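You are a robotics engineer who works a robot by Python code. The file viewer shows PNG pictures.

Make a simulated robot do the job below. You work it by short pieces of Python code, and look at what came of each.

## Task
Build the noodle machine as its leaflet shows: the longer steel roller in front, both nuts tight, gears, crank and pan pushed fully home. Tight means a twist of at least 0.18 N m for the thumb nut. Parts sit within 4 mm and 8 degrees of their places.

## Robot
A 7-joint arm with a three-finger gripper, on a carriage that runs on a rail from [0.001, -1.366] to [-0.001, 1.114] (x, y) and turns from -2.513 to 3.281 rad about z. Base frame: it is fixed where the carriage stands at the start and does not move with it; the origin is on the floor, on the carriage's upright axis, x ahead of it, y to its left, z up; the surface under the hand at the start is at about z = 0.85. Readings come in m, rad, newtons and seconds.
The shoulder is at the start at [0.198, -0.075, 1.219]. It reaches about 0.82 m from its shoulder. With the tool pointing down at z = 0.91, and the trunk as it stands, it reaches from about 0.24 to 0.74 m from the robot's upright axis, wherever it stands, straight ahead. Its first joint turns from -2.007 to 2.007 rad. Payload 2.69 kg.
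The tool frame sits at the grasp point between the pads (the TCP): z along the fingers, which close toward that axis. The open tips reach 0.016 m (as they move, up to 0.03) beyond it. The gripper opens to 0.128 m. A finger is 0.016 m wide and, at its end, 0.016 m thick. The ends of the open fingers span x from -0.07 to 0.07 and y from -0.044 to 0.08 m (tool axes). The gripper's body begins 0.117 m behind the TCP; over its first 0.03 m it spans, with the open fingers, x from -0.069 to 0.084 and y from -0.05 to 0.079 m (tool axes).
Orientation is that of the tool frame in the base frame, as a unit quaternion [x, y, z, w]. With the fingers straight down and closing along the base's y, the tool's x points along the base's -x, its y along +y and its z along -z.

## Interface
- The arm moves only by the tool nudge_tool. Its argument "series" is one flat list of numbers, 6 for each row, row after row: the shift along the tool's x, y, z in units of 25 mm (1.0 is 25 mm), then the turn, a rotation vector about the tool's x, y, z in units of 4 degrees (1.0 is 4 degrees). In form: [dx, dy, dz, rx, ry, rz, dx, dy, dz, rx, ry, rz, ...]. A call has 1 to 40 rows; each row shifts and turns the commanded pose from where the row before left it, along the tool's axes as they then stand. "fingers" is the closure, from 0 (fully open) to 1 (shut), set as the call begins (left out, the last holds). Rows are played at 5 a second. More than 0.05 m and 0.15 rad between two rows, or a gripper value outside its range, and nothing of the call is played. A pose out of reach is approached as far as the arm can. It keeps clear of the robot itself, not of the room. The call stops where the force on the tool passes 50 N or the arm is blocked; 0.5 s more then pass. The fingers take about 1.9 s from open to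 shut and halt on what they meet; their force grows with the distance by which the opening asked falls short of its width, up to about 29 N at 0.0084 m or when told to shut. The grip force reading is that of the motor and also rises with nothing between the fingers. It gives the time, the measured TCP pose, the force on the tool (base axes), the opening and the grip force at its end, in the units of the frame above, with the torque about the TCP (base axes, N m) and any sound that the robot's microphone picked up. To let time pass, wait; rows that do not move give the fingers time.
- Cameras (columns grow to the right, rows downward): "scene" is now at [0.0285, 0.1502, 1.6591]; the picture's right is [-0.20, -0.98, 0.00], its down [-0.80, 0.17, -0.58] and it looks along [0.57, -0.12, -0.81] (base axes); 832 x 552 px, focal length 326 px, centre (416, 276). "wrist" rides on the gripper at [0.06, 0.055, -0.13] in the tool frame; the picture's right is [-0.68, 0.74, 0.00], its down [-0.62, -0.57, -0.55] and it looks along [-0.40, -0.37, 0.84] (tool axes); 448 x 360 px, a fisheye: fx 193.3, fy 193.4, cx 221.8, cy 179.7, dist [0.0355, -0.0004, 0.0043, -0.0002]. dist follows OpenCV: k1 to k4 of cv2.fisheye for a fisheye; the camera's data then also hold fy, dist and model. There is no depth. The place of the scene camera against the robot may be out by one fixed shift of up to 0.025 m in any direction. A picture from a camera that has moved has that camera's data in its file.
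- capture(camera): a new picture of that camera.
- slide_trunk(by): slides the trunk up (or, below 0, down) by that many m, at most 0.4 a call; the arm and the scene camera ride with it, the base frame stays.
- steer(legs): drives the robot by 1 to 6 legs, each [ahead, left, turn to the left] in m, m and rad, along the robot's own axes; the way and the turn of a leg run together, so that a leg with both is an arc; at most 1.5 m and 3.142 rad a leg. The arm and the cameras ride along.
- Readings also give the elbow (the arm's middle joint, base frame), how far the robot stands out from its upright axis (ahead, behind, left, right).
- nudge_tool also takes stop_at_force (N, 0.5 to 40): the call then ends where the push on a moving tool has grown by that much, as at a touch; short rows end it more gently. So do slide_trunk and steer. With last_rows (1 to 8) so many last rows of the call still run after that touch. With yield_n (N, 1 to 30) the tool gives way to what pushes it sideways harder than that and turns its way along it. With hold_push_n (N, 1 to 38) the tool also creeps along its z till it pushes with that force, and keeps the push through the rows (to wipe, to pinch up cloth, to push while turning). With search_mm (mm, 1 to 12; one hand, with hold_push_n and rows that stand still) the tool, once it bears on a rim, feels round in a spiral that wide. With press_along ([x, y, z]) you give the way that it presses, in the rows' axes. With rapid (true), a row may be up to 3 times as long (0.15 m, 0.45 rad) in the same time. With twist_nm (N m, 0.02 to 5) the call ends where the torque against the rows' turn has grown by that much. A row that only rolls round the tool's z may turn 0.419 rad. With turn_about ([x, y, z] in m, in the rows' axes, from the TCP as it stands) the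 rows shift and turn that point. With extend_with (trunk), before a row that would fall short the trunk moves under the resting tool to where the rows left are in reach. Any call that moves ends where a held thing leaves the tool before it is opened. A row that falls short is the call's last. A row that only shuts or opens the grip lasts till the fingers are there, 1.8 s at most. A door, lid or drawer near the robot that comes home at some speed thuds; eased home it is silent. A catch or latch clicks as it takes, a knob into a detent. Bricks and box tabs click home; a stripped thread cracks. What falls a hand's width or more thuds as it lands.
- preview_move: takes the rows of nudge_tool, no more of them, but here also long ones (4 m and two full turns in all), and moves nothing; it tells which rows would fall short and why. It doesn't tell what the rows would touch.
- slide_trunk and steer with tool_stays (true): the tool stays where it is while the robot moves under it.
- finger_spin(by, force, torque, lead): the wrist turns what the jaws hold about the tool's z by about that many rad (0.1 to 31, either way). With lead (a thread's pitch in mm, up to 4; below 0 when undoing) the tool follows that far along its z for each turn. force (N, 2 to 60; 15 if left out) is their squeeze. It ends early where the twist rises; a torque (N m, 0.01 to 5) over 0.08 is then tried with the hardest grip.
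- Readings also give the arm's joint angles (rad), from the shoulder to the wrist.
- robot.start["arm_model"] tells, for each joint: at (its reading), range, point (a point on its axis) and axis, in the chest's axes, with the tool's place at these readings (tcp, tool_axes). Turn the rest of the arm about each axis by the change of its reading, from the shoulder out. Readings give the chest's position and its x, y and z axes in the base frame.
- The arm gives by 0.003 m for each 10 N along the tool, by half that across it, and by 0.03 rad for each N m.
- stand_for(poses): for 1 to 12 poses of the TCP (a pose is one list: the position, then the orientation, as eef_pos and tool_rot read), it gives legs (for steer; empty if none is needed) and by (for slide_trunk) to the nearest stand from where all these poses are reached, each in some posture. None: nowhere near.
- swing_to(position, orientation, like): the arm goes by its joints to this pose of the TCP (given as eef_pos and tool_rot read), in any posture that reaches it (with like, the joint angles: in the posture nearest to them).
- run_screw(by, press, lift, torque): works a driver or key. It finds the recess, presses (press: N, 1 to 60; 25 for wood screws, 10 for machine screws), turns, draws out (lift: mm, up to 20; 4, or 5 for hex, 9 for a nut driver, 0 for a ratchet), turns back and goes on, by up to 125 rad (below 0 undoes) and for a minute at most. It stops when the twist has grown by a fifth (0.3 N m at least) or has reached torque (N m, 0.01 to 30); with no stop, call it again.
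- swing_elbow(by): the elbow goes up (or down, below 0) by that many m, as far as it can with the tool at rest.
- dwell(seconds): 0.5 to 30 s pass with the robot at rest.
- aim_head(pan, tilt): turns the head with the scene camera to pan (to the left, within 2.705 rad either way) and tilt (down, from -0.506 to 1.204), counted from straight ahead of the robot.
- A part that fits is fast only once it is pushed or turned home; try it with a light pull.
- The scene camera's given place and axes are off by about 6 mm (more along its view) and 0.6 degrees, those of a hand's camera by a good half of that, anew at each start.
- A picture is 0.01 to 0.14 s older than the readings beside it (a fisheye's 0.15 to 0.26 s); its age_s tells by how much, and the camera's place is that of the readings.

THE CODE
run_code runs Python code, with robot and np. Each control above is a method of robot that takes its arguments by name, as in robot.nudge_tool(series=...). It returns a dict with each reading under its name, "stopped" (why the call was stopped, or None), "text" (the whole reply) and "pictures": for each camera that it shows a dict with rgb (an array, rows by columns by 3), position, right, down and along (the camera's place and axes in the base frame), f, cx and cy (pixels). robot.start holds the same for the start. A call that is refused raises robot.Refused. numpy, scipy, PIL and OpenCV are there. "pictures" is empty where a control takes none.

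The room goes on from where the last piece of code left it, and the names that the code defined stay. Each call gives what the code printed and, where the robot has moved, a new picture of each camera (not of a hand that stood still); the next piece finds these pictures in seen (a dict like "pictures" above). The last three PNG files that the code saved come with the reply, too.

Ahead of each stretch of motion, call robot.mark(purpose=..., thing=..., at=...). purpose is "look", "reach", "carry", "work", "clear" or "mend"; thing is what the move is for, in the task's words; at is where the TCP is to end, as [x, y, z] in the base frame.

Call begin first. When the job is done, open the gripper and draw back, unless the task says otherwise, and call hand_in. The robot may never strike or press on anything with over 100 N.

Request:
begin()

```text
The code runs in /workdir/runs/start0.
time: 0.0
eef_pos: [0.4892, -0.1308, 1.2444]
tool_rot: [0.001, 1.0, 0.0, 0.0]
ft_force: [0.0, 0.3, -0.2]
torque: [-0.02, 0.0, 0.07]
gripper_width: 0.1283
finger_force: 0.1
joint angles: [0.501, -0.316, 0.094, 1.613, -0.527, 1.724, -0.714]
elbow: [0.2585, -0.0854, 1.5214]
trunk travel left (down, up): [-0.856, 0.134]
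robot x, y, heading: [0.0006, 0.0013, 0.003]
stands out: [0.571, 0.218, 1.324, 1.576]
chest position: [0.0004, -0.0008, 1.2384]
chest axes: [[1.0, 0.0, 0.0], [0.0, 1.0, 0.0], [0.0, 0.0, 1.0]]
head pan, tilt: [-0.206, 0.953]
at 0 s; pictures: scene, wrist
```

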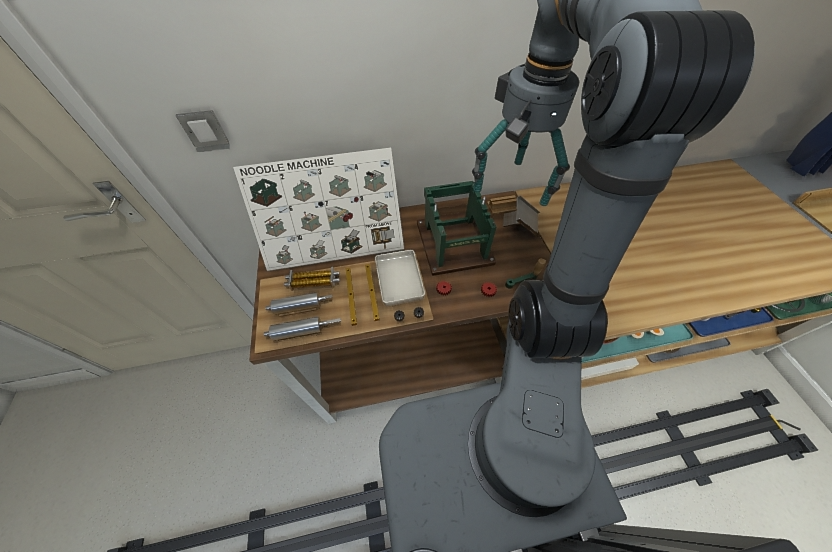

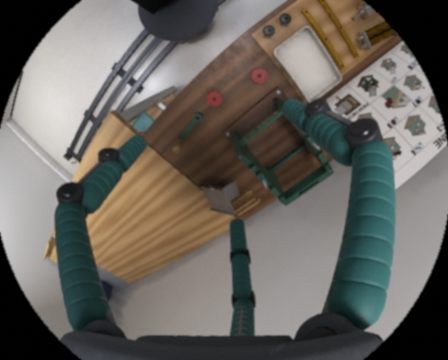

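```python
from PIL import Image
import cv2, json
print(robot.start.keys())
for k,v in robot.start.items():
    if k not in('pictures',): print(k, v)
P=robot.start['pictures']
for c in P:
    print(c,{k:v for k,v in P[c].items() if k!='rgb'})
def crop(p,box,s,name):
    im=Image.fromarray(p['rgb'] if isinstance(p,dict) else p).crop(box)
    im=im.resize((int(im.width*s),int(im.height*s)),Image.LANCZOS); im.save(name)
crop(P['scene'],(225,140,415,280),7,'a.png')
crop(P['scene'],(250,170,560,360),4.5,'b.png')
```

```text
dict_keys(['stopped', 'text', 'time', 'eef_pos', 'tool_rot', 'ft_force', 'torque', 'gripper_width', 'finger_force', 'joint angles', 'elbow', 'trunk travel left (down, up)', 'robot x, y, heading', 'stands out', 'chest position', 'chest axes', 'head pan, tilt', 'pictures', 'arm_model'])
stopped None
text time: 0.0
eef_pos: [0.4892, -0.1308, 1.2444]
tool_rot: [0.001, 1.0, 0.0, 0.0]
ft_force: [0.0, 0.3, -0.2]
torque: [-0.02, 0.0, 0.07]
gripper_width: 0.1283
finger_force: 0.1
joint angles: [0.501, -0.316, 0.094, 1.613, -0.527, 1.724, -0.714]
elbow: [0.2585, -0.0854, 1.5214]
trunk travel left (down, up): [-0.856, 0.134]
robot x, y, heading: [0.0006, 0.0013, 0.003]
stands out: [0.571, 0.218, 1.324, 1.576]
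chest position: [0.0004, -0.0008, 1.2384]
chest axes: [[1.0, 0.0, 0.0], [0.0, 1.0, 0.0], [0.0, 0.0, 1.0]]
head pan, tilt: [-0.206, 0.953]
time 0.0
eef_pos [0.4892, -0.1308, 1.2444]
tool_rot [0.001, 1.0, 0.0, 0.0]
ft_force [0.0, 0.3, -0.2]
torque [-0.02, 0.0, 0.07]
gripper_width 0.1283
finger_force 0.1
joint angles [0.501, -0.316, 0.094, 1.613, -0.527, 1.724, -0.714]
elbow [0.2585, -0.0854, 1.5214]
trunk travel left (down, up) [-0.856, 0.134]
robot x, y, heading [0.0006, 0.0013, 0.003]
stands out [0.571, 0.218, 1.324, 1.576]
chest position [0.0004, -0.0008, 1.2384]
chest axes [[1.0, 0.0, 0.0], [0.0, 1.0, 0.0], [0.0, 0.0, 1.0]]
head pan, tilt [-0.206, 0.953]
arm_model {'at': [0.50039, -0.31503, 0.09442, 1.61251, -0.52796, 1.72386, -0.71314], 'range': [[-1.95477, 1.95477], [-2.35619, 2.35619], [-0.31416, 2.70526], [0.03491, 2.56563], [-2.86234, 2.86234], [-2.86234, 2.86234], [-3.00197, 3.00197]], 'point': [[0.06, 0.0, -0.1], [0.1978, -0.0753, -0.02], [0.1978, -0.0753, 0.0], [0.2587, -0.0868, 0.2826], [0.3361, -0.1012, 0.3073], [0.4904, -0.1302, 0.2858], [0.4904, -0.1302, 0.2158]], 'axis': [[0.0, 0.0, -1.0], [0.0, 0.0, -1.0], [0.1842, 0.9829, 0.0], [0.1842, 0.9829, 0.0], [0.9738, -0.1825, -0.1357], [0.5667, 0.6548, -0.5001], [0.0001, 0.0001, -1.0]], 'slides': [False, False, False, False, False, False, False], 'tcp': [0.4904, -0.1302, 0.0058], 'tool_axes': [[-1.0, 0.0002, -0.0001], [0.0002, 1.0, 0.0001], [0.0001, 0.0001, -1.0]]}
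scene {'position': array([0.0285, 0.1502, 1.6591]), 'right': array([-0.2047, -0.9788,  0.    ]), 'down': array([-0.7975,  0.1668, -0.5798]), 'along': array([ 0.5675, -0.1187, -0.8148]), 'f': 326.1, 'cx': 416.0, 'cy': 276.0, 'age_s': 0.04}
wrist {'position': array([ 0.4305, -0.0755,  1.3729]), 'right': array([ 6.774e-01,  7.356e-01, -1.000e-04]), 'down': array([ 0.6145, -0.5658,  0.5499]), 'along': array([ 0.4044, -0.3725, -0.8353]), 'f': 193.3, 'cx': 221.8, 'cy': 179.7, 'fy': 193.4, 'dist': array([ 0.0355, -0.0004,  0.0043, -0.0002]), 'model': 'fisheye', 'age_s': 0.198}
at 0 s; pictures: a.png, b.png
```

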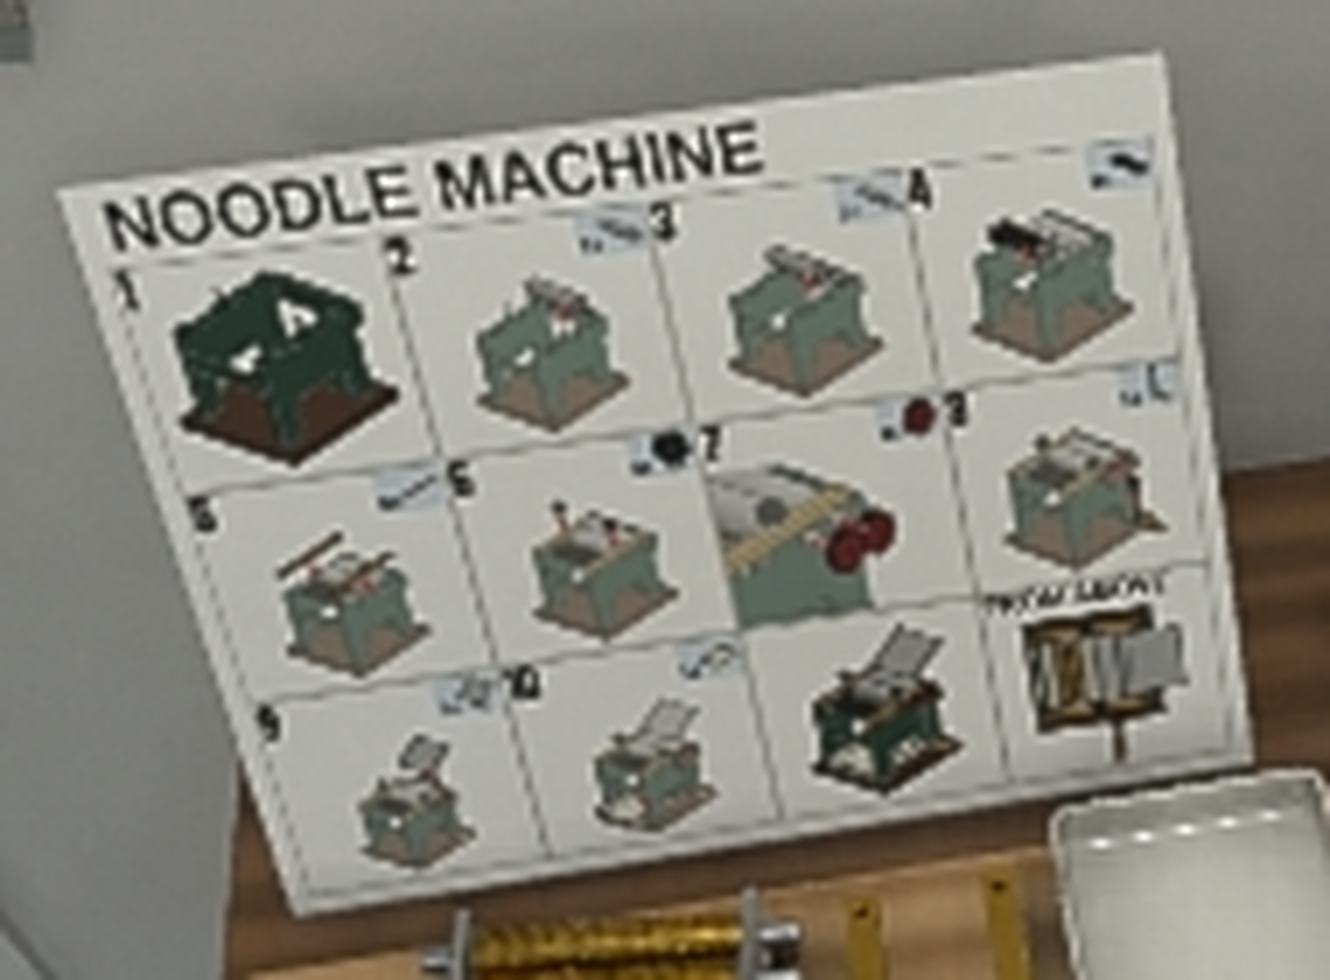

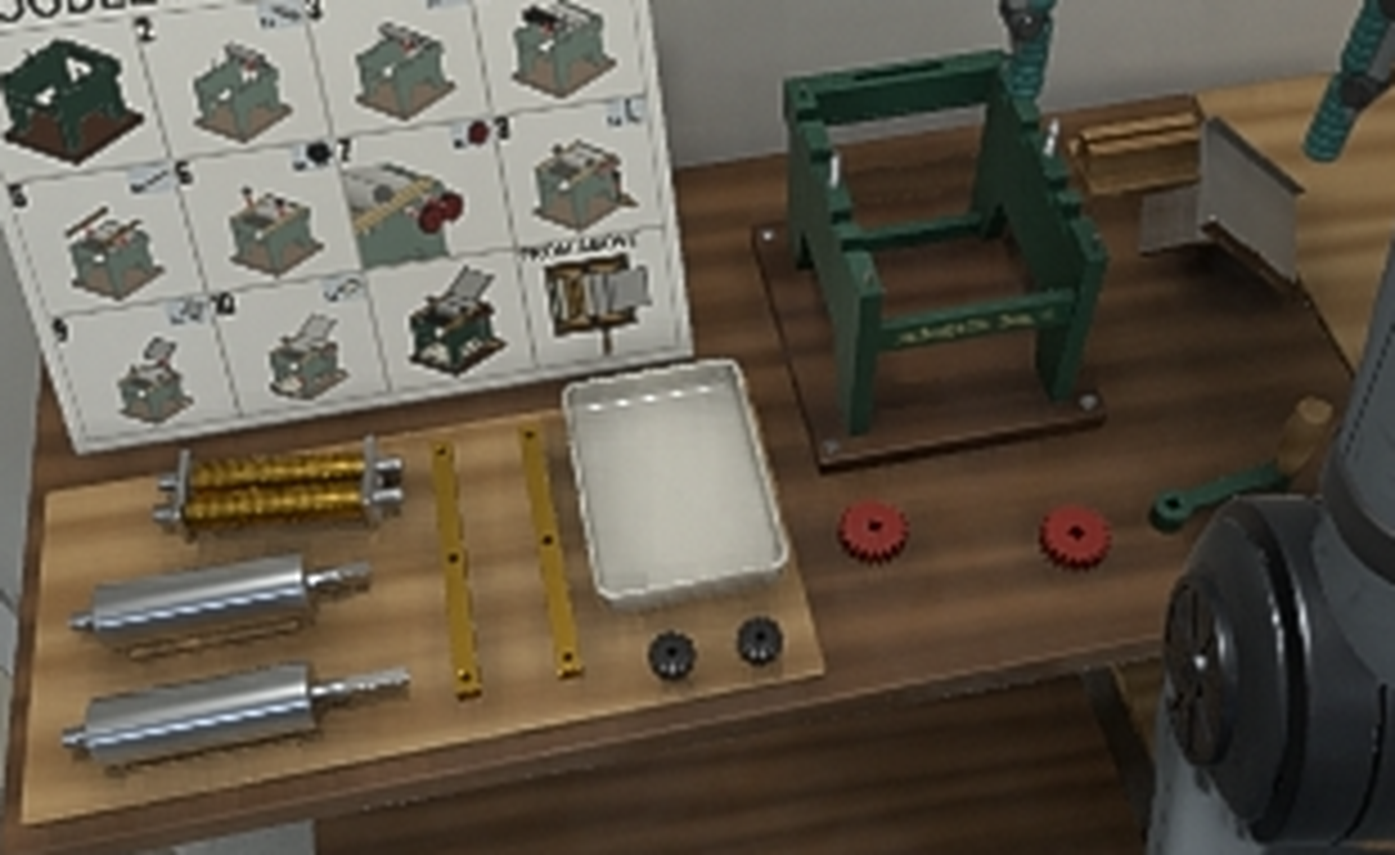

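```python
from scipy.spatial.transform import Rotation as Rot
def ray(p,u,v):
    if p.get('model')=='fisheye':
        K=np.array([[p['f'],0,p['cx']],[0,p['fy'],p['cy']],[0,0,1]])
        xd=(u-p['cx'])/p['f']; yd=(v-p['cy'])/p['fy']; td=np.hypot(xd,yd); th=td; k=p['dist']
        for _ in range(20):
            th=td/(1+k[0]*th**2+k[1]*th**4+k[2]*th**6+k[3]*th**8)
        d=np.array([np.sin(th)*xd/max(td,1e-9),np.sin(th)*yd/max(td,1e-9),np.cos(th)])
    else:
        d=np.array([(u-p['cx'])/p['f'],(v-p['cy'])/p['f'],1.])
    d=d[0]*p['right']+d[1]*p['down']+d[2]*p['along']
    return d/np.linalg.norm(d)
def onz(p,u,v,z):
    d=ray(p,u,v); return p['position']+d*(z-p['position'][2])/d[2]
def proj(p,X):
    X=np.asarray(X,float); D=X-p['position']
    x=D@p['right'];y=D@p['down'];z=D@p['along']
    if p.get('model')=='fisheye':
        r=np.hypot(x,y); th=np.arctan2(r,z); k=p['dist']
        td=th*(1+k[0]*th**2+k[1]*th**4+k[2]*th**6+k[3]*th**8)
        return np.stack([p['cx']+p['f']*td*x/np.maximum(r,1e-9),p['cy']+p['fy']*td*y/np.maximum(r,1e-9)],-1)
    return np.stack([p['cx']+p['f']*x/z,p['cy']+p['f']*y/z],-1)
def avg(cam,n=8):
    ps=[robot.capture(camera=cam)['pictures'][cam] for _ in range(n)]
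    p=dict(ps[-1]); p['rgb']=np.clip(np.mean([q['rgb'].astype(float) for q in ps],0)+.5,0,255).astype(np.uint8); return p
np.set_printoptions(precision=4,suppress=True)
S0=avg('scene',10); W0=avg('wrist',10)
for n,(u,v) in dict(tableFL=(251,360),tableFR=(505,312),baseFL=(432,274),baseFR=(495,264),baseBL=(417,222),gear1=(444,289),gear2=(489,290),roll1=(294,329),roll2=(294,304),cutter=(311,279),leafL=(267,270),leafR=(404,249),nut1=(399,316),nut2=(419,313)).items():
    print(n,onz(S0,u,v,0.85))
crop(S0,(400,160,560,310),8,'a.png')
crop(W0,(130,0,448,240),4,'b.png')
r=robot.capture(camera='scene'); print(r['text'])
```

```text
tableFL [0.4193 0.5023 0.85  ]
tableFR [ 0.4185 -0.1881  0.85  ]
baseFL [ 0.5894 -0.0171  0.85  ]
baseFR [ 0.5865 -0.2189  0.85  ]
baseBL [ 0.8152 -0.0179  0.85  ]
gear1 [ 0.5288 -0.0392  0.85  ]
gear2 [ 0.4982 -0.1684  0.85  ]
roll1 [0.4864 0.3946 0.85  ]
roll2 [0.5672 0.3952 0.85  ]
cutter [0.6462 0.3455 0.85  ]
leafL [0.7084 0.4777 0.85  ]
leafR [0.7049 0.0484 0.85  ]
nut1 [0.4672 0.1071 0.85  ]
nut2 [0.4651 0.0503 0.85  ]
taken
at 0 s; pictures: a.png, b.png
```

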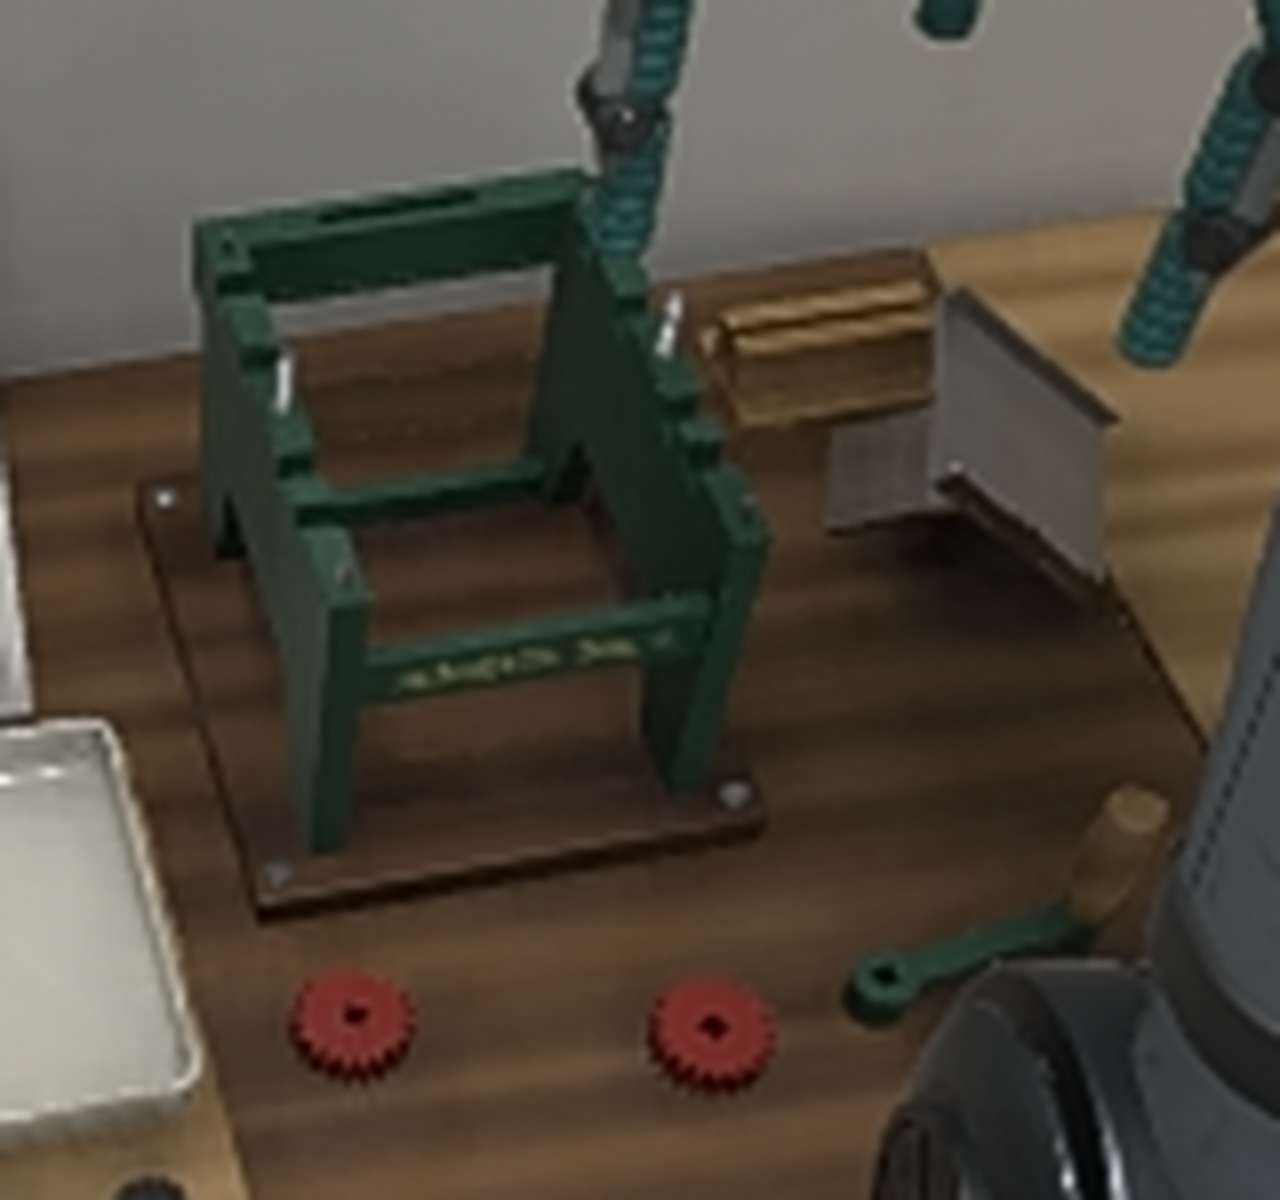

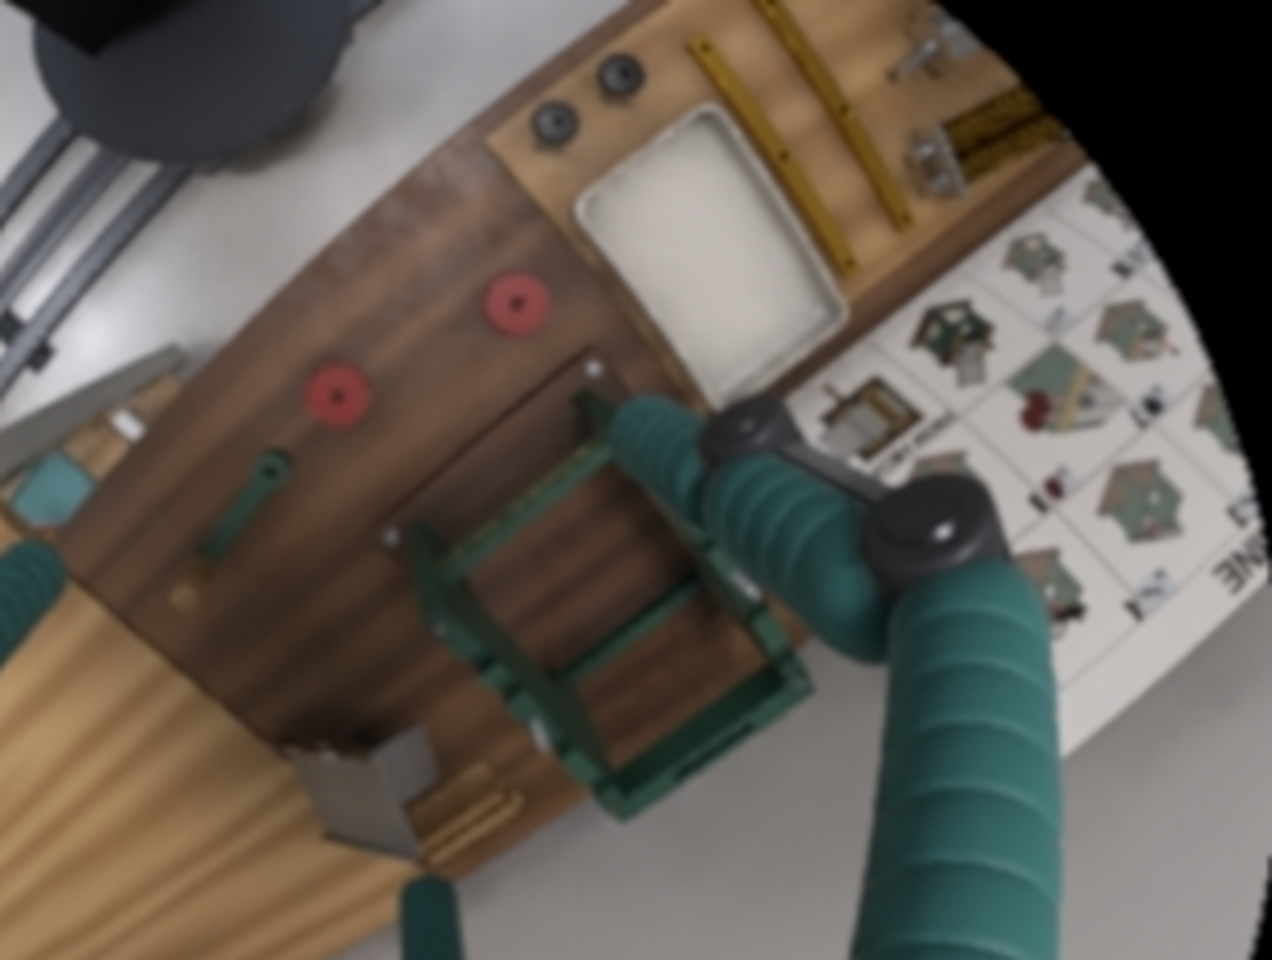

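```python
def tri(obs):
    A=np.zeros((3,3));b=np.zeros(3)
    for p,(u,v) in obs:
        d=ray(p,u,v);M=np.eye(3)-np.outer(d,d);A+=M;b+=M@p['position']
    X=np.linalg.solve(A,b)
    return X,[float(np.round(np.linalg.norm(np.cross(X-p['position'],ray(p,u,v)))*1000,1)) for p,(u,v) in obs]
s=lambda x,y:(400+x/8,160+y/8)
w=lambda x,y:(130+x/4-.5,y/4-.5)
pairs=dict(gear1=((356,1014),(517,302)),gear2=((714,1025),(338,396)),crankhole=((885,973),(271,469)),cranktop=((1137,808),(184,597)),screwFL=((278,872),(594,368)),screwFR=((735,794),(391,537)),
 studR=((677,292),(543,748)),studL=((288,355),(756,596)),backR=((590,170),(622,822)),backL=((195,222),(815,688)),pinR=((750,502),(441,630)))
for n,(a,b) in pairs.items(): print(n,*tri([(S0,s(*a)),(W0,w(*b))]))
from PIL import ImageDraw
def view(p,box,sc,name,pts=None,lines=None,gam=1.0,grid=10):
    rgb=p['rgb'] if isinstance(p,dict) else p
    if gam!=1: rgb=(255*(rgb/255.)**gam).astype(np.uint8)
    im=Image.fromarray(rgb).crop(box); im=im.resize((int(im.width*sc),int(im.height*sc)),Image.BICUBIC)
    d=ImageDraw.Draw(im)
    T=lambda u,v:((u+.5-box[0])*sc,(v+.5-box[1])*sc)
    for u in range((box[0]//grid+1)*grid,box[2],grid):
        x,_=T(u,0); d.line([(x,0),(x,8)],fill=(255,255,0)); d.text((x-8,9),str(u),fill=(255,255,0))
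    for v in range((box[1]//grid+1)*grid,box[3],grid):
        _,y=T(0,v); d.line([(0,y),(8,y)],fill=(255,255,0)); d.text((10,y-5),str(v),fill=(255,255,0))
    if pts is not None:
        for X in pts:
            x,y=T(*(proj(p,X) if len(X)==3 else X)); d.ellipse([x-2,y-2,x+2,y+2],outline=(255,0,255))
    if lines is not None:
        for L in lines:
            L=np.asarray(L,float); Q=np.concatenate([np.linspace(L[i],L[i+1],8) for i in range(len(L)-1)])
            d.line([T(*q) for q in proj(p,Q)],fill=(255,0,255),width=1)
    im.save(name)
AM=robot.start['arm_model']
def fk(q,chest=None,cax=None):
    T=np.eye(4);pts=[]
    for i in range(7):
        a=np.array(AM['axis'][i],float);a/=np.linalg.norm(a);p=np.array(AM['point'][i])
        pts.append(T[:3,:3]@p+T[:3,3])
        R=Rot.from_rotvec(a*(q[i]-AM['at'][i])).as_matrix();Ti=np.eye(4);Ti[:3,:3]=R;Ti[:3,3]=p-R@p;T=T@Ti
    tcp=T[:3,:3]@np.array(AM['tcp'])+T[:3,3];R=T[:3,:3]@np.array(AM['tool_axes']).T
    pts=np.array(pts+[tcp])
    if chest is not None: pts=pts+np.array(chest)
    return pts,R
for q4 in (0.035,0.1,0.2,0.4):
    q=list(AM['at']);q[3]=q4;pts,_=fk(q);print(q4,np.linalg.norm(pts[5]-pts[2]))
view(S0,(255,255,435,350),7,'a.png',gam=.8)
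view(S0,(475,180,555,245),14,'b.png',gam=.7)
view(W0,(185,170,275,235),12,'c.png',gam=.7)
```

```text
gear1 [ 0.5007 -0.0275  0.9083] [1.6, 1.6]
gear2 [ 0.4732 -0.1454  0.9058] [4.1, 4.1]
crankhole [ 0.4769 -0.2059  0.9133] [5.4, 5.4]
cranktop [ 0.4893 -0.2851  0.967 ] [7.1, 7.1]
screwFL [ 0.5598 -0.0155  0.9148] [0.2, 0.2]
screwFR [ 0.5567 -0.1792  0.9223] [4.2, 4.2]
studR [ 0.6209 -0.15    1.1047] [0.8, 0.8]
studL [ 0.645  -0.0333  1.076 ] [2.3, 2.3]
backR [ 0.6962 -0.1486  1.0925] [1.0, 1.0]
backL [ 0.7412 -0.0258  1.0498] [5.5, 5.5]
pinR [ 0.5629 -0.1585  1.0678] [3.1, 3.1]
0.035 0.5214488770192297
0.1 0.5231654926893088
0.2 0.5247384309535456
0.4 0.5239899573314735
at 0 s; pictures: a.png, b.png, c.png
```

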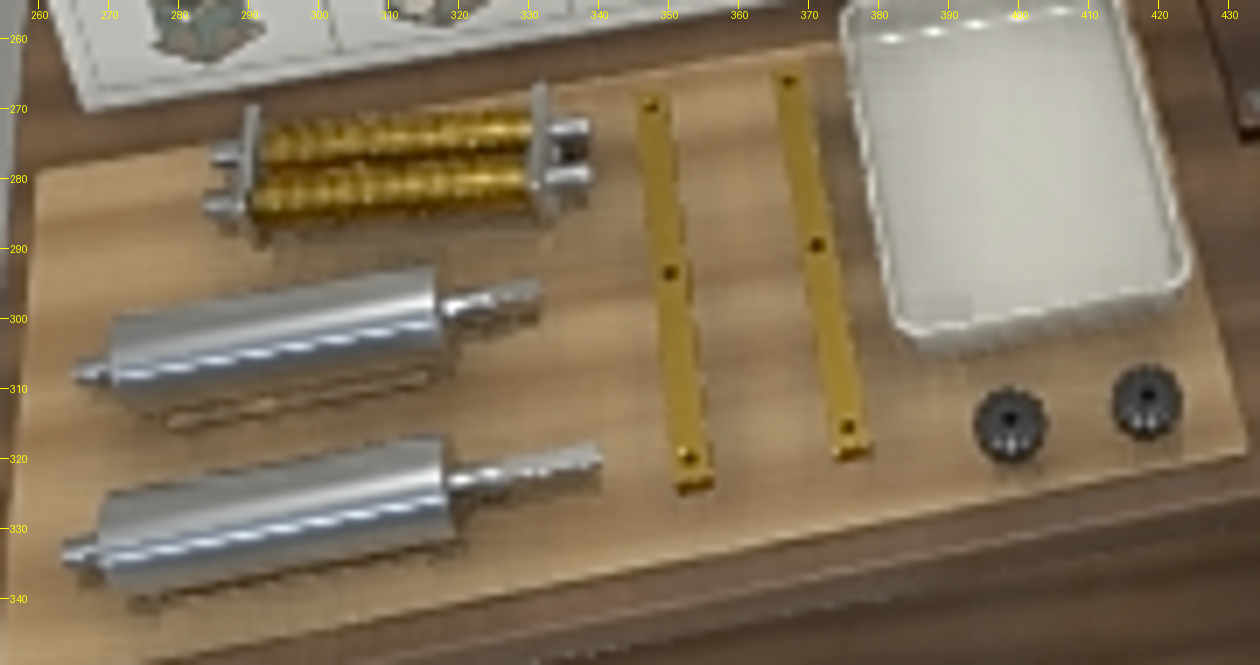

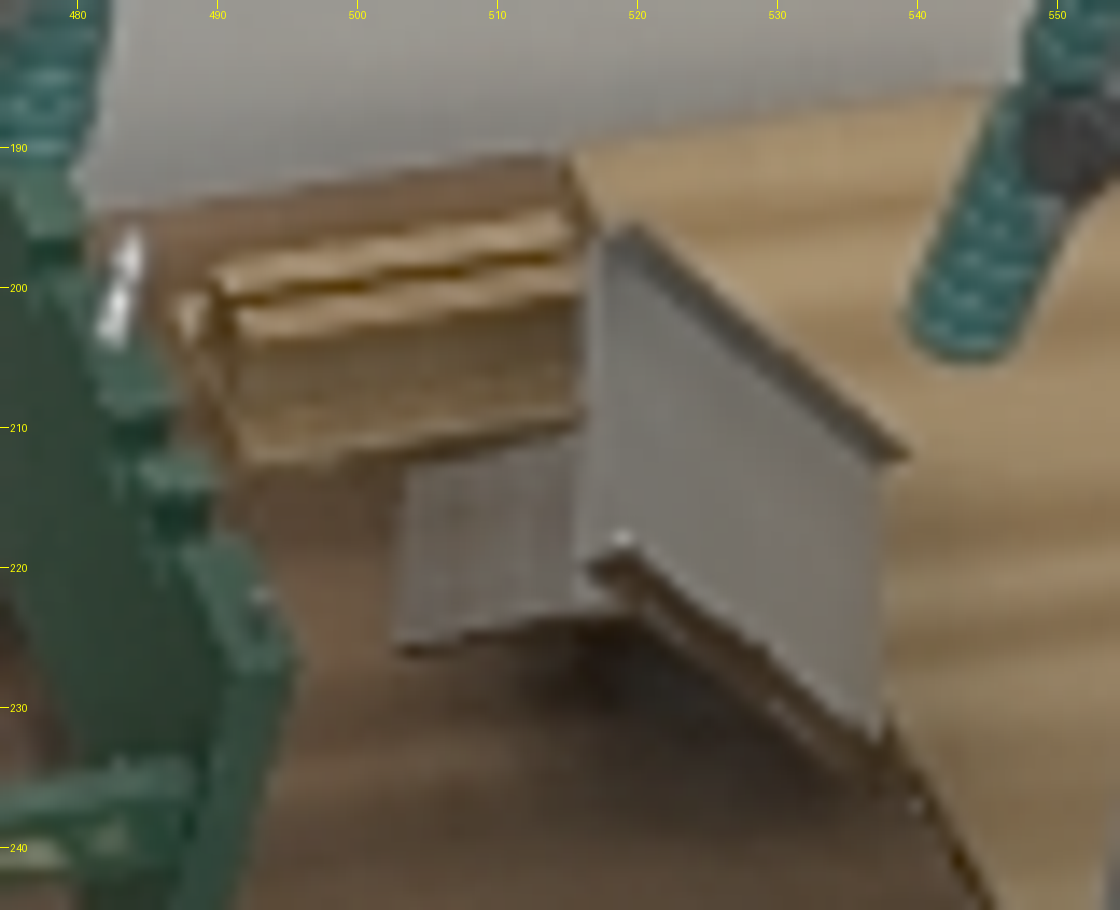

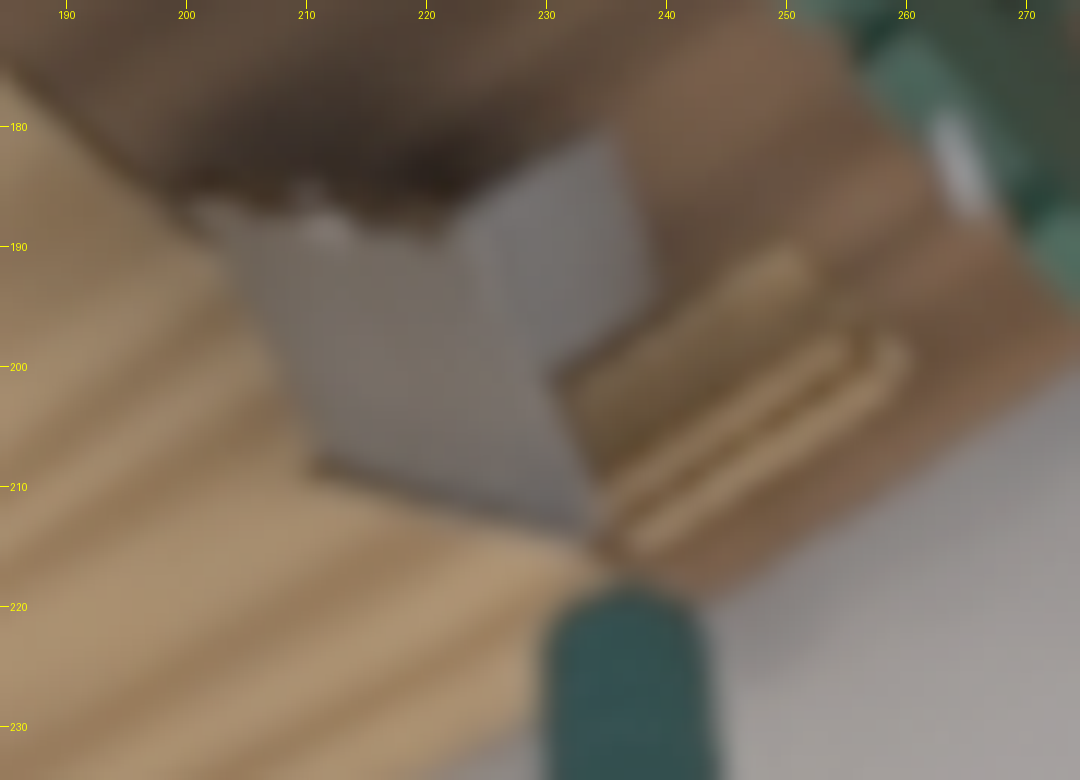

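```python
from scipy.spatial.transform import Slerp
R0=np.diag([-1.,1.,-1.])
def Rz(d): return Rot.from_euler('z',d,degrees=True).as_matrix()
def Ry(d): return Rot.from_euler('y',d,degrees=True).as_matrix()
def Rx(d): return Rot.from_euler('x',d,degrees=True).as_matrix()
ST={'r':robot.start}
def upd(r,show=True):
    ST['r']=r
    if show:
        print('t',r['time'],'pos',r['eef_pos'],'F',r['ft_force'],'T',r['torque'],'w',r['gripper_width'],'ff',r['finger_force'],'stopped:',r['stopped'])
        print('  q',r['joint angles'],'chest',r['chest position'])
        known=('time','eef_pos','tool_rot','ft_force','torque','gripper_width','finger_force','joint angles','elbow','trunk travel','robot x','stands out','chest','head pan')
        for l in r['text'].split('\n'):
            if not l.startswith(known): print('  >>',l)
    return r
def pose():
    r=ST['r']; return np.array(r['eef_pos']),Rot.from_quat(r['tool_rot']).as_matrix()
def rows_from(p0,Ra,poses):
    out=[]
    for p,R in poses:
        out+=list(Ra.T@(p-p0)/0.025)+list(np.degrees(Rot.from_matrix(Ra.T@R).as_rotvec())/4); p0,Ra=p,R
    return [float(x) for x in out]
def path(wps,v=0.04,wv=0.13,start=None,blend=0.03,ease=True):
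    # wps: list of (pos,R); rounded corners, eased ends
    p0,Ra=start or pose()
    Ps=[p0]+[np.array(p,float) for p,_ in wps]; Rs=[Ra]
    for _,R in wps: Rs.append(Rs[-1] if R is None else R)
    seg=[max(np.linalg.norm(Ps[i+1]-Ps[i])/v,Rot.from_matrix(Rs[i].T@Rs[i+1]).magnitude()/wv,1e-3) for i in range(len(wps))]
    S=np.r_[0,np.cumsum(seg)]; sl=Slerp(S,Rot.from_matrix(np.array(Rs))); Ps=np.array(Ps); L=S[-1]
    lin=lambda s:np.array([np.interp(s,S,Ps[:,k]) for k in range(3)])
    if ease:
        n=max(1,int(np.ceil(L)))
        while True:
            wts=np.minimum(1,np.minimum(np.arange(1,n+1),np.arange(n,0,-1))/3.)
            if wts.sum()>=L: break
            n+=1
    else: n=max(1,int(np.ceil(L-1e-6))); wts=np.ones(n)
    ss=np.minimum(np.cumsum(wts)/wts.sum()*L,L); out=[]
    for s_ in ss:
        h=min(blend/v,s_,L-s_)
        out.append((np.mean([lin(t) for t in np.linspace(s_-h,s_+h,9)],0),sl(s_).as_matrix()))
    return p0,Ra,out
def go(wps,v=0.04,wv=0.13,blend=0.02,ease=True,still=0,show=True,start=None,**kw):
    p0,Ra,ps=path(wps,v,wv,start=start,blend=blend,ease=ease)
    ser=rows_from(p0,Ra,ps)+[0.]*6*still
    while ser:
        r=robot.nudge_tool(series=ser[:240],**kw); ser=ser[240:]; upd(r,show and (not ser or r['stopped']))
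        if r['stopped']: break
    p,R=pose()
    if show: print('  err mm',(p-ps[-1][0])*1000,'deg',np.degrees(Rot.from_matrix(R@ps[-1][1].T).as_rotvec()))
    return r
def prev(wps,**kw):
    p0,Ra=pose(); ps=[];Rl=Ra
    for p,R in wps: Rl=Rl if R is None else R; ps.append((np.array(p,float),Rl))
    r=robot.preview_move(series=rows_from(p0,Ra,ps),**kw); print(r['text']); return r
V={'W0':W0,'S0':S0}
W0['tp']=np.array(robot.start['eef_pos']);W0['tR']=Rot.from_quat(robot.start['tool_rot']).as_matrix()
def snap(name,cam='wrist',n=8):
    p=avg(cam,n); p['tp'],p['tR']=pose(); p['w']=ST['r']['gripper_width']; V[name]=p; return p
prev([((0.66,-0.11,1.15),Rz(45)@R0)])
robot.mark(purpose='look',thing='frame of the noodle machine',at=[0.66,-0.11,1.15])
go([((0.66,-0.11,1.15),Rz(45)@R0)])
W1=snap('W1');S1=snap('S1','scene')
print(W1['tR'].T@(W1['position']-W1['tp']),W0['tR'].T@(W0['position']-W0['tp']))
view(W1,(0,0,448,360),3,'a.png',gam=.75,grid=20)
view(W1,(140,40,310,200),7,'b.png',gam=.65)
```

```text
every row is in reach
t 2.2 pos [0.6609, -0.1087, 1.1493] F [-0.2, 0.4, -1.0] T [-0.04, 0.06, -0.01] w 0.1283 ff 0.2 stopped: None
  q [0.379, -0.269, 0.756, 0.942, -0.538, 1.74, -1.431] chest [0.0007, -0.0008, 1.2384]
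  >> joints allow a turn about the tool's z of: [5.061, -1.571]
  err mm [ 0.9  1.3 -0.7] deg [-0.0439  0.1059 -0.0776]
[ 0.058   0.0549 -0.1286] [ 0.0588  0.0552 -0.1285]
at 2 s; pictures: scene, wrist, a.png, b.png
```

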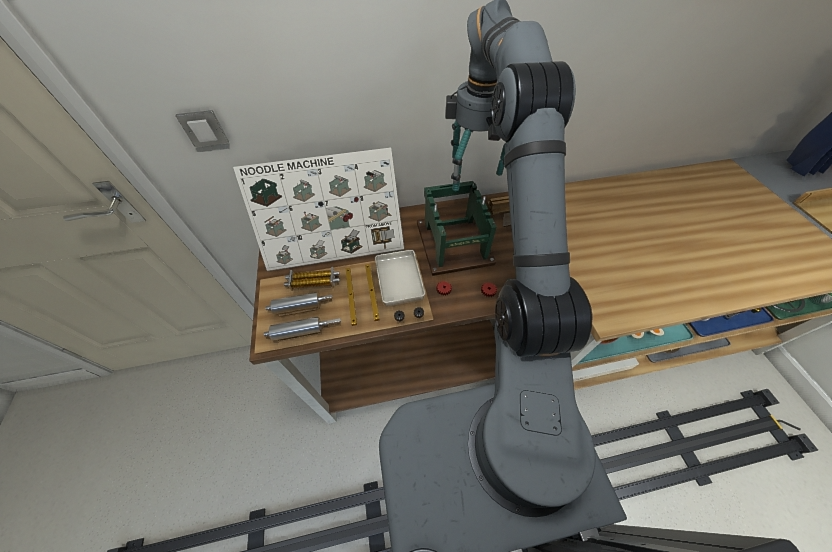

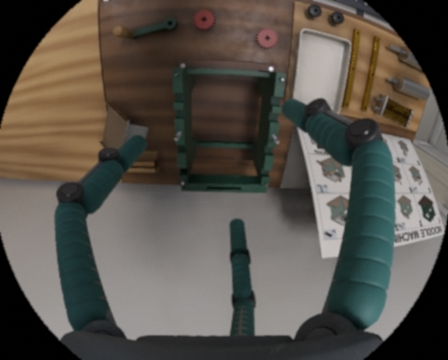

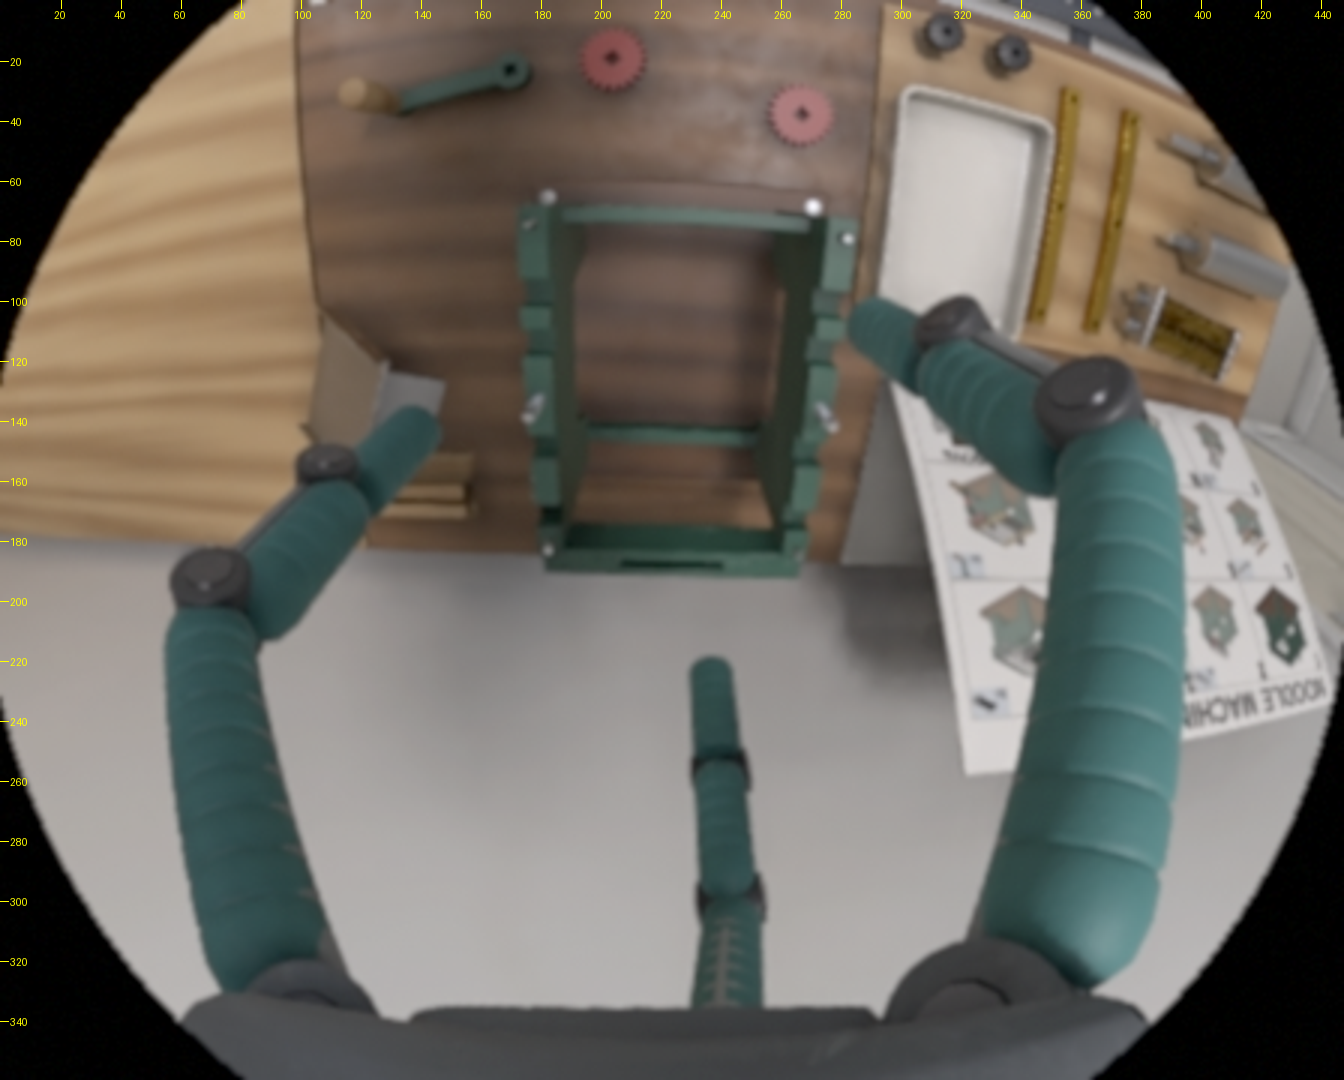

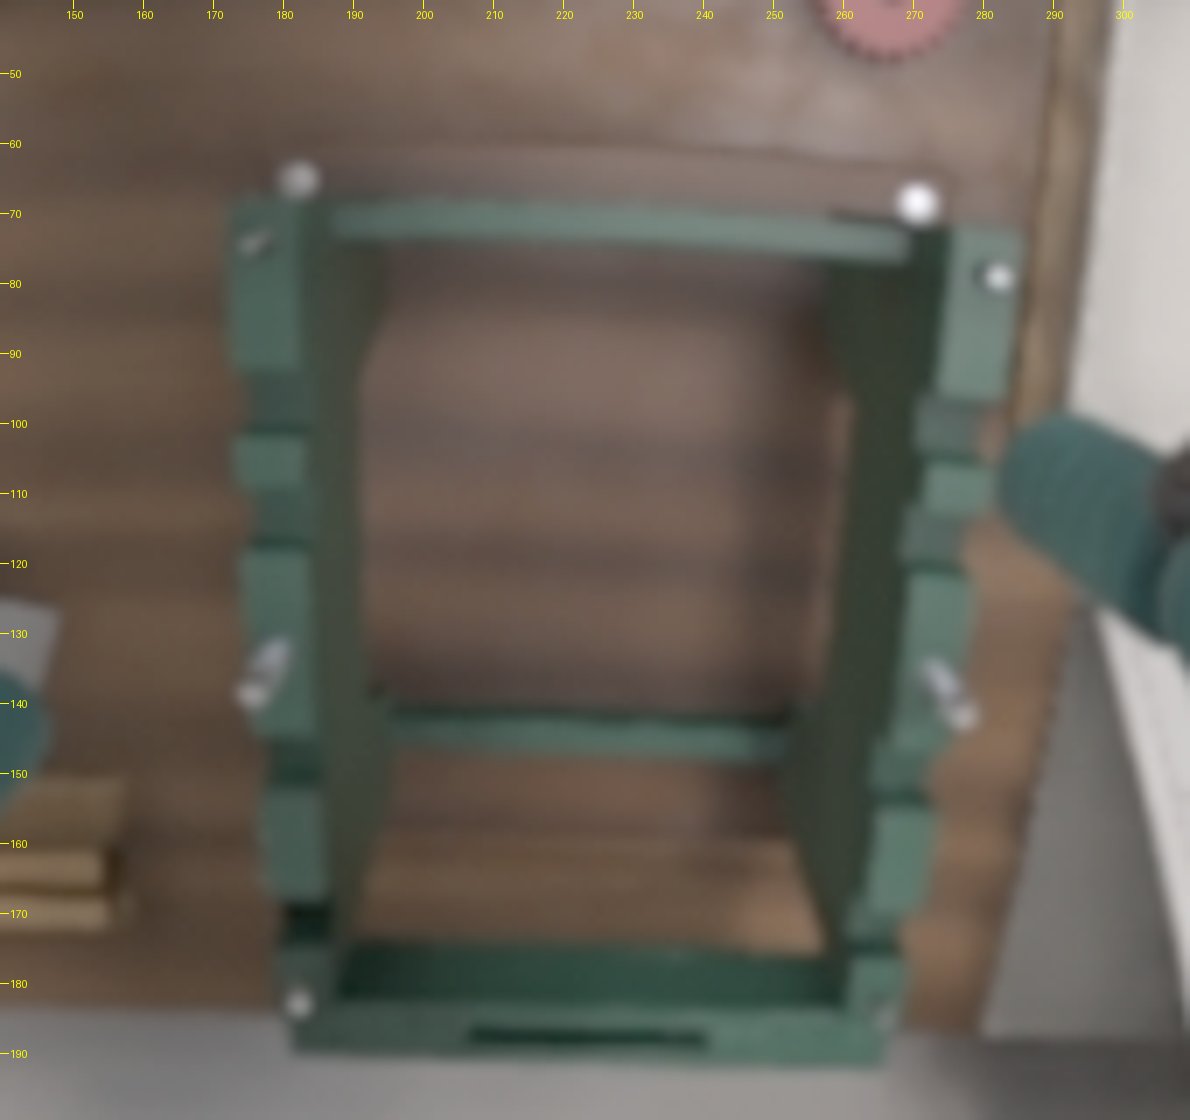

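```python
def px(box,sc): return lambda x,y:(box[0]+x/sc-.5,box[1]+y/sc-.5)
a=px((0,0),3);b=px((140,40),7)
w1=dict(gear1=a(802,113),gear2=a(612,57),crankhole=a(510,70),cranktop=a(355,93),screwFL=b(917,202),screwFR=b(299,179),studR=b(251,694),studL=b(962,714),backR=b(292,1053),backL=b(885,1067),pinR=b(254,244))
OBS={}
for n in w1:
    X,e=tri([(W0,w(*pairs[n][1])),(W1,w1[n])]);print(n,X,e, proj(S0,X)-np.array(s(*pairs[n][0])))
    OBS[n]={'W0':w(*pairs[n][1]),'W1':w1[n],'S0':tuple(np.array(s(*pairs[n][0]))-.5)}
def camR(p): return np.array([p['right'],p['down'],p['along']]).T
for p in (W0,W1): print(np.degrees(Rot.from_matrix(p['tR'].T@camR(p)).as_rotvec()))
def plane(p,O,ex,ey,xr,yr,res,name=None,gam=1.,tick=0.01,pts=None):
    # picture right = ex, picture down = ey
    xs=np.arange(xr[0],xr[1],res)+res/2; ys=np.arange(yr[0],yr[1],res)+res/2
    G=np.array(O)+xs[None,:,None]*np.array(ex)+ys[:,None,None]*np.array(ey)
    uv=proj(p,G).astype(np.float32)
    im=cv2.remap(p['rgb'],uv[...,0],uv[...,1],cv2.INTER_CUBIC)
    if gam!=1: im=(255*(im/255.)**gam).astype(np.uint8)
    I=Image.fromarray(im);d=ImageDraw.Draw(I)
    for t in np.arange(np.ceil(xr[0]/tick),xr[1]/tick)*tick:
        x=(t-xr[0])/res;d.line([(x,0),(x,8)],fill=(255,255,0));d.text((x-10,9),'%d'%round(t*1000),fill=(255,255,0))
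    for t in np.arange(np.ceil(yr[0]/tick),yr[1]/tick)*tick:
        y=(t-yr[0])/res;d.line([(0,y),(8,y)],fill=(255,255,0));d.text((10,y-5),'%d'%round(t*1000),fill=(255,255,0))
        for t2 in np.arange(np.ceil(xr[0]/tick),xr[1]/tick)*tick:
            d.point([((t2-xr[0])/res,y)],fill=(255,255,0))
    if name: I.save(name)
    return I
def top(p,z,xr,yr,res,name=None,**k): return plane(p,(0,0,z),(0,1,0),(1,0,0),yr,xr,res,name,**k)
def side(ims,name,vert=False):
    if vert:
        I=Image.new('RGB',(max(i.width for i in ims),sum(i.height for i in ims)));y=0
        for i in ims: I.paste(i,(0,y));y+=i.height
    else:
        I=Image.new('RGB',(sum(i.width for i in ims),max(i.height for i in ims)));x=0
        for i in ims: I.paste(i,(x,0));x+=i.width
    I.save(name)
```

```text
gear1 [ 0.5106 -0.0209  0.8481] [1.1, 1.1] [-5.014   8.7836]
gear2 [ 0.4801 -0.1505  0.8519] [1.2, 1.2] [-3.931   7.6968]
crankhole [ 0.4857 -0.2201  0.8482] [1.5, 1.5] [-3.7062  9.1814]
cranktop [ 0.4999 -0.3085  0.9053] [0.4, 0.4] [-3.3267  9.6364]
screwFL [ 0.577  -0.0084  0.8521] [0.9, 0.9] [-4.5785  8.3418]
screwFR [ 0.5788 -0.1924  0.851 ] [1.2, 1.2] [-4.0659  7.876 ]
studR [ 0.6819 -0.1732  1.02  ] [0.4, 0.4] [-4.5218  7.7964]
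studL [ 0.6774 -0.0282  1.0268] [0.5, 0.5] [-4.9344  6.5059]
backR [ 0.807 -0.181  0.974] [0.8, 0.8] [-6.0412  7.2557]
backL [ 0.7948 -0.0184  0.9864] [0.9, 0.9] [-5.731   7.2098]
pinR [ 0.5923 -0.1727  1.0043] [0.2, 0.2] [-4.3831  7.9738]
[-16.8513 -38.3382 127.9575]
[-16.7707 -38.2032 127.9994]
at 2 s; pictures: none, as the robot has not moved
```

```python
S0c=dict(S0);S0c['cx']=416+4.5-.5;S0c['cy']=276-8-.5
print(tri([(S0c,(391,147)),(W1,a(966,775))]))
print(onz(S0c,404,249,.84),onz(S0c,267,270,.84), onz(W1,*a(700,556),.84))
for n,(u,v,z) in dict(r1=(294,329,.87),r2=(294,304,.87),cut=(311,279,.87)).items(): print(n,onz(S0c,u,v,z))
CT=W1['tR'].T@(W1['position']-W1['tp']); CR=W1['tR'].T@camR(W1)
def vcam(p,R,base=W1):
    c=dict(base);M=R@CR;c['position']=np.array(p)+R@CT;c['right'],c['down'],c['along']=M.T;return c
frame=[[(0.585,-0.02,1.0),(0.785,-0.02,1.0),(0.785,-0.18,1.0),(0.585,-0.18,1.0),(0.585,-0.02,1.0)],[(0.69,0.06,.84),(0.69,0.49,.84),(0.79,0.49,1.12),(0.79,0.06,1.12),(0.69,0.06,.84)]]
view(vcam((0.62,0.10,1.05),Rz(45)@R0),(0,0,448,360),2,'a.png',lines=frame,grid=40)
view(vcam((0.63,0.06,1.07),Rz(45)@R0),(0,0,448,360),2,'b.png',lines=frame,grid=40)
```

```text
(array([0.8332, 0.065 , 1.1132]), [2.5, 2.5])
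[0.6809 0.0662 0.84  ] [0.6858 0.492  0.84  ] [ 0.8824 -0.0682  0.84  ]
r1 [0.4522 0.3986 0.87  ]
r2 [0.5284 0.3997 0.87  ]
cut [0.6027 0.3527 0.87  ]
at 2 s; pictures: a.png, b.png
```

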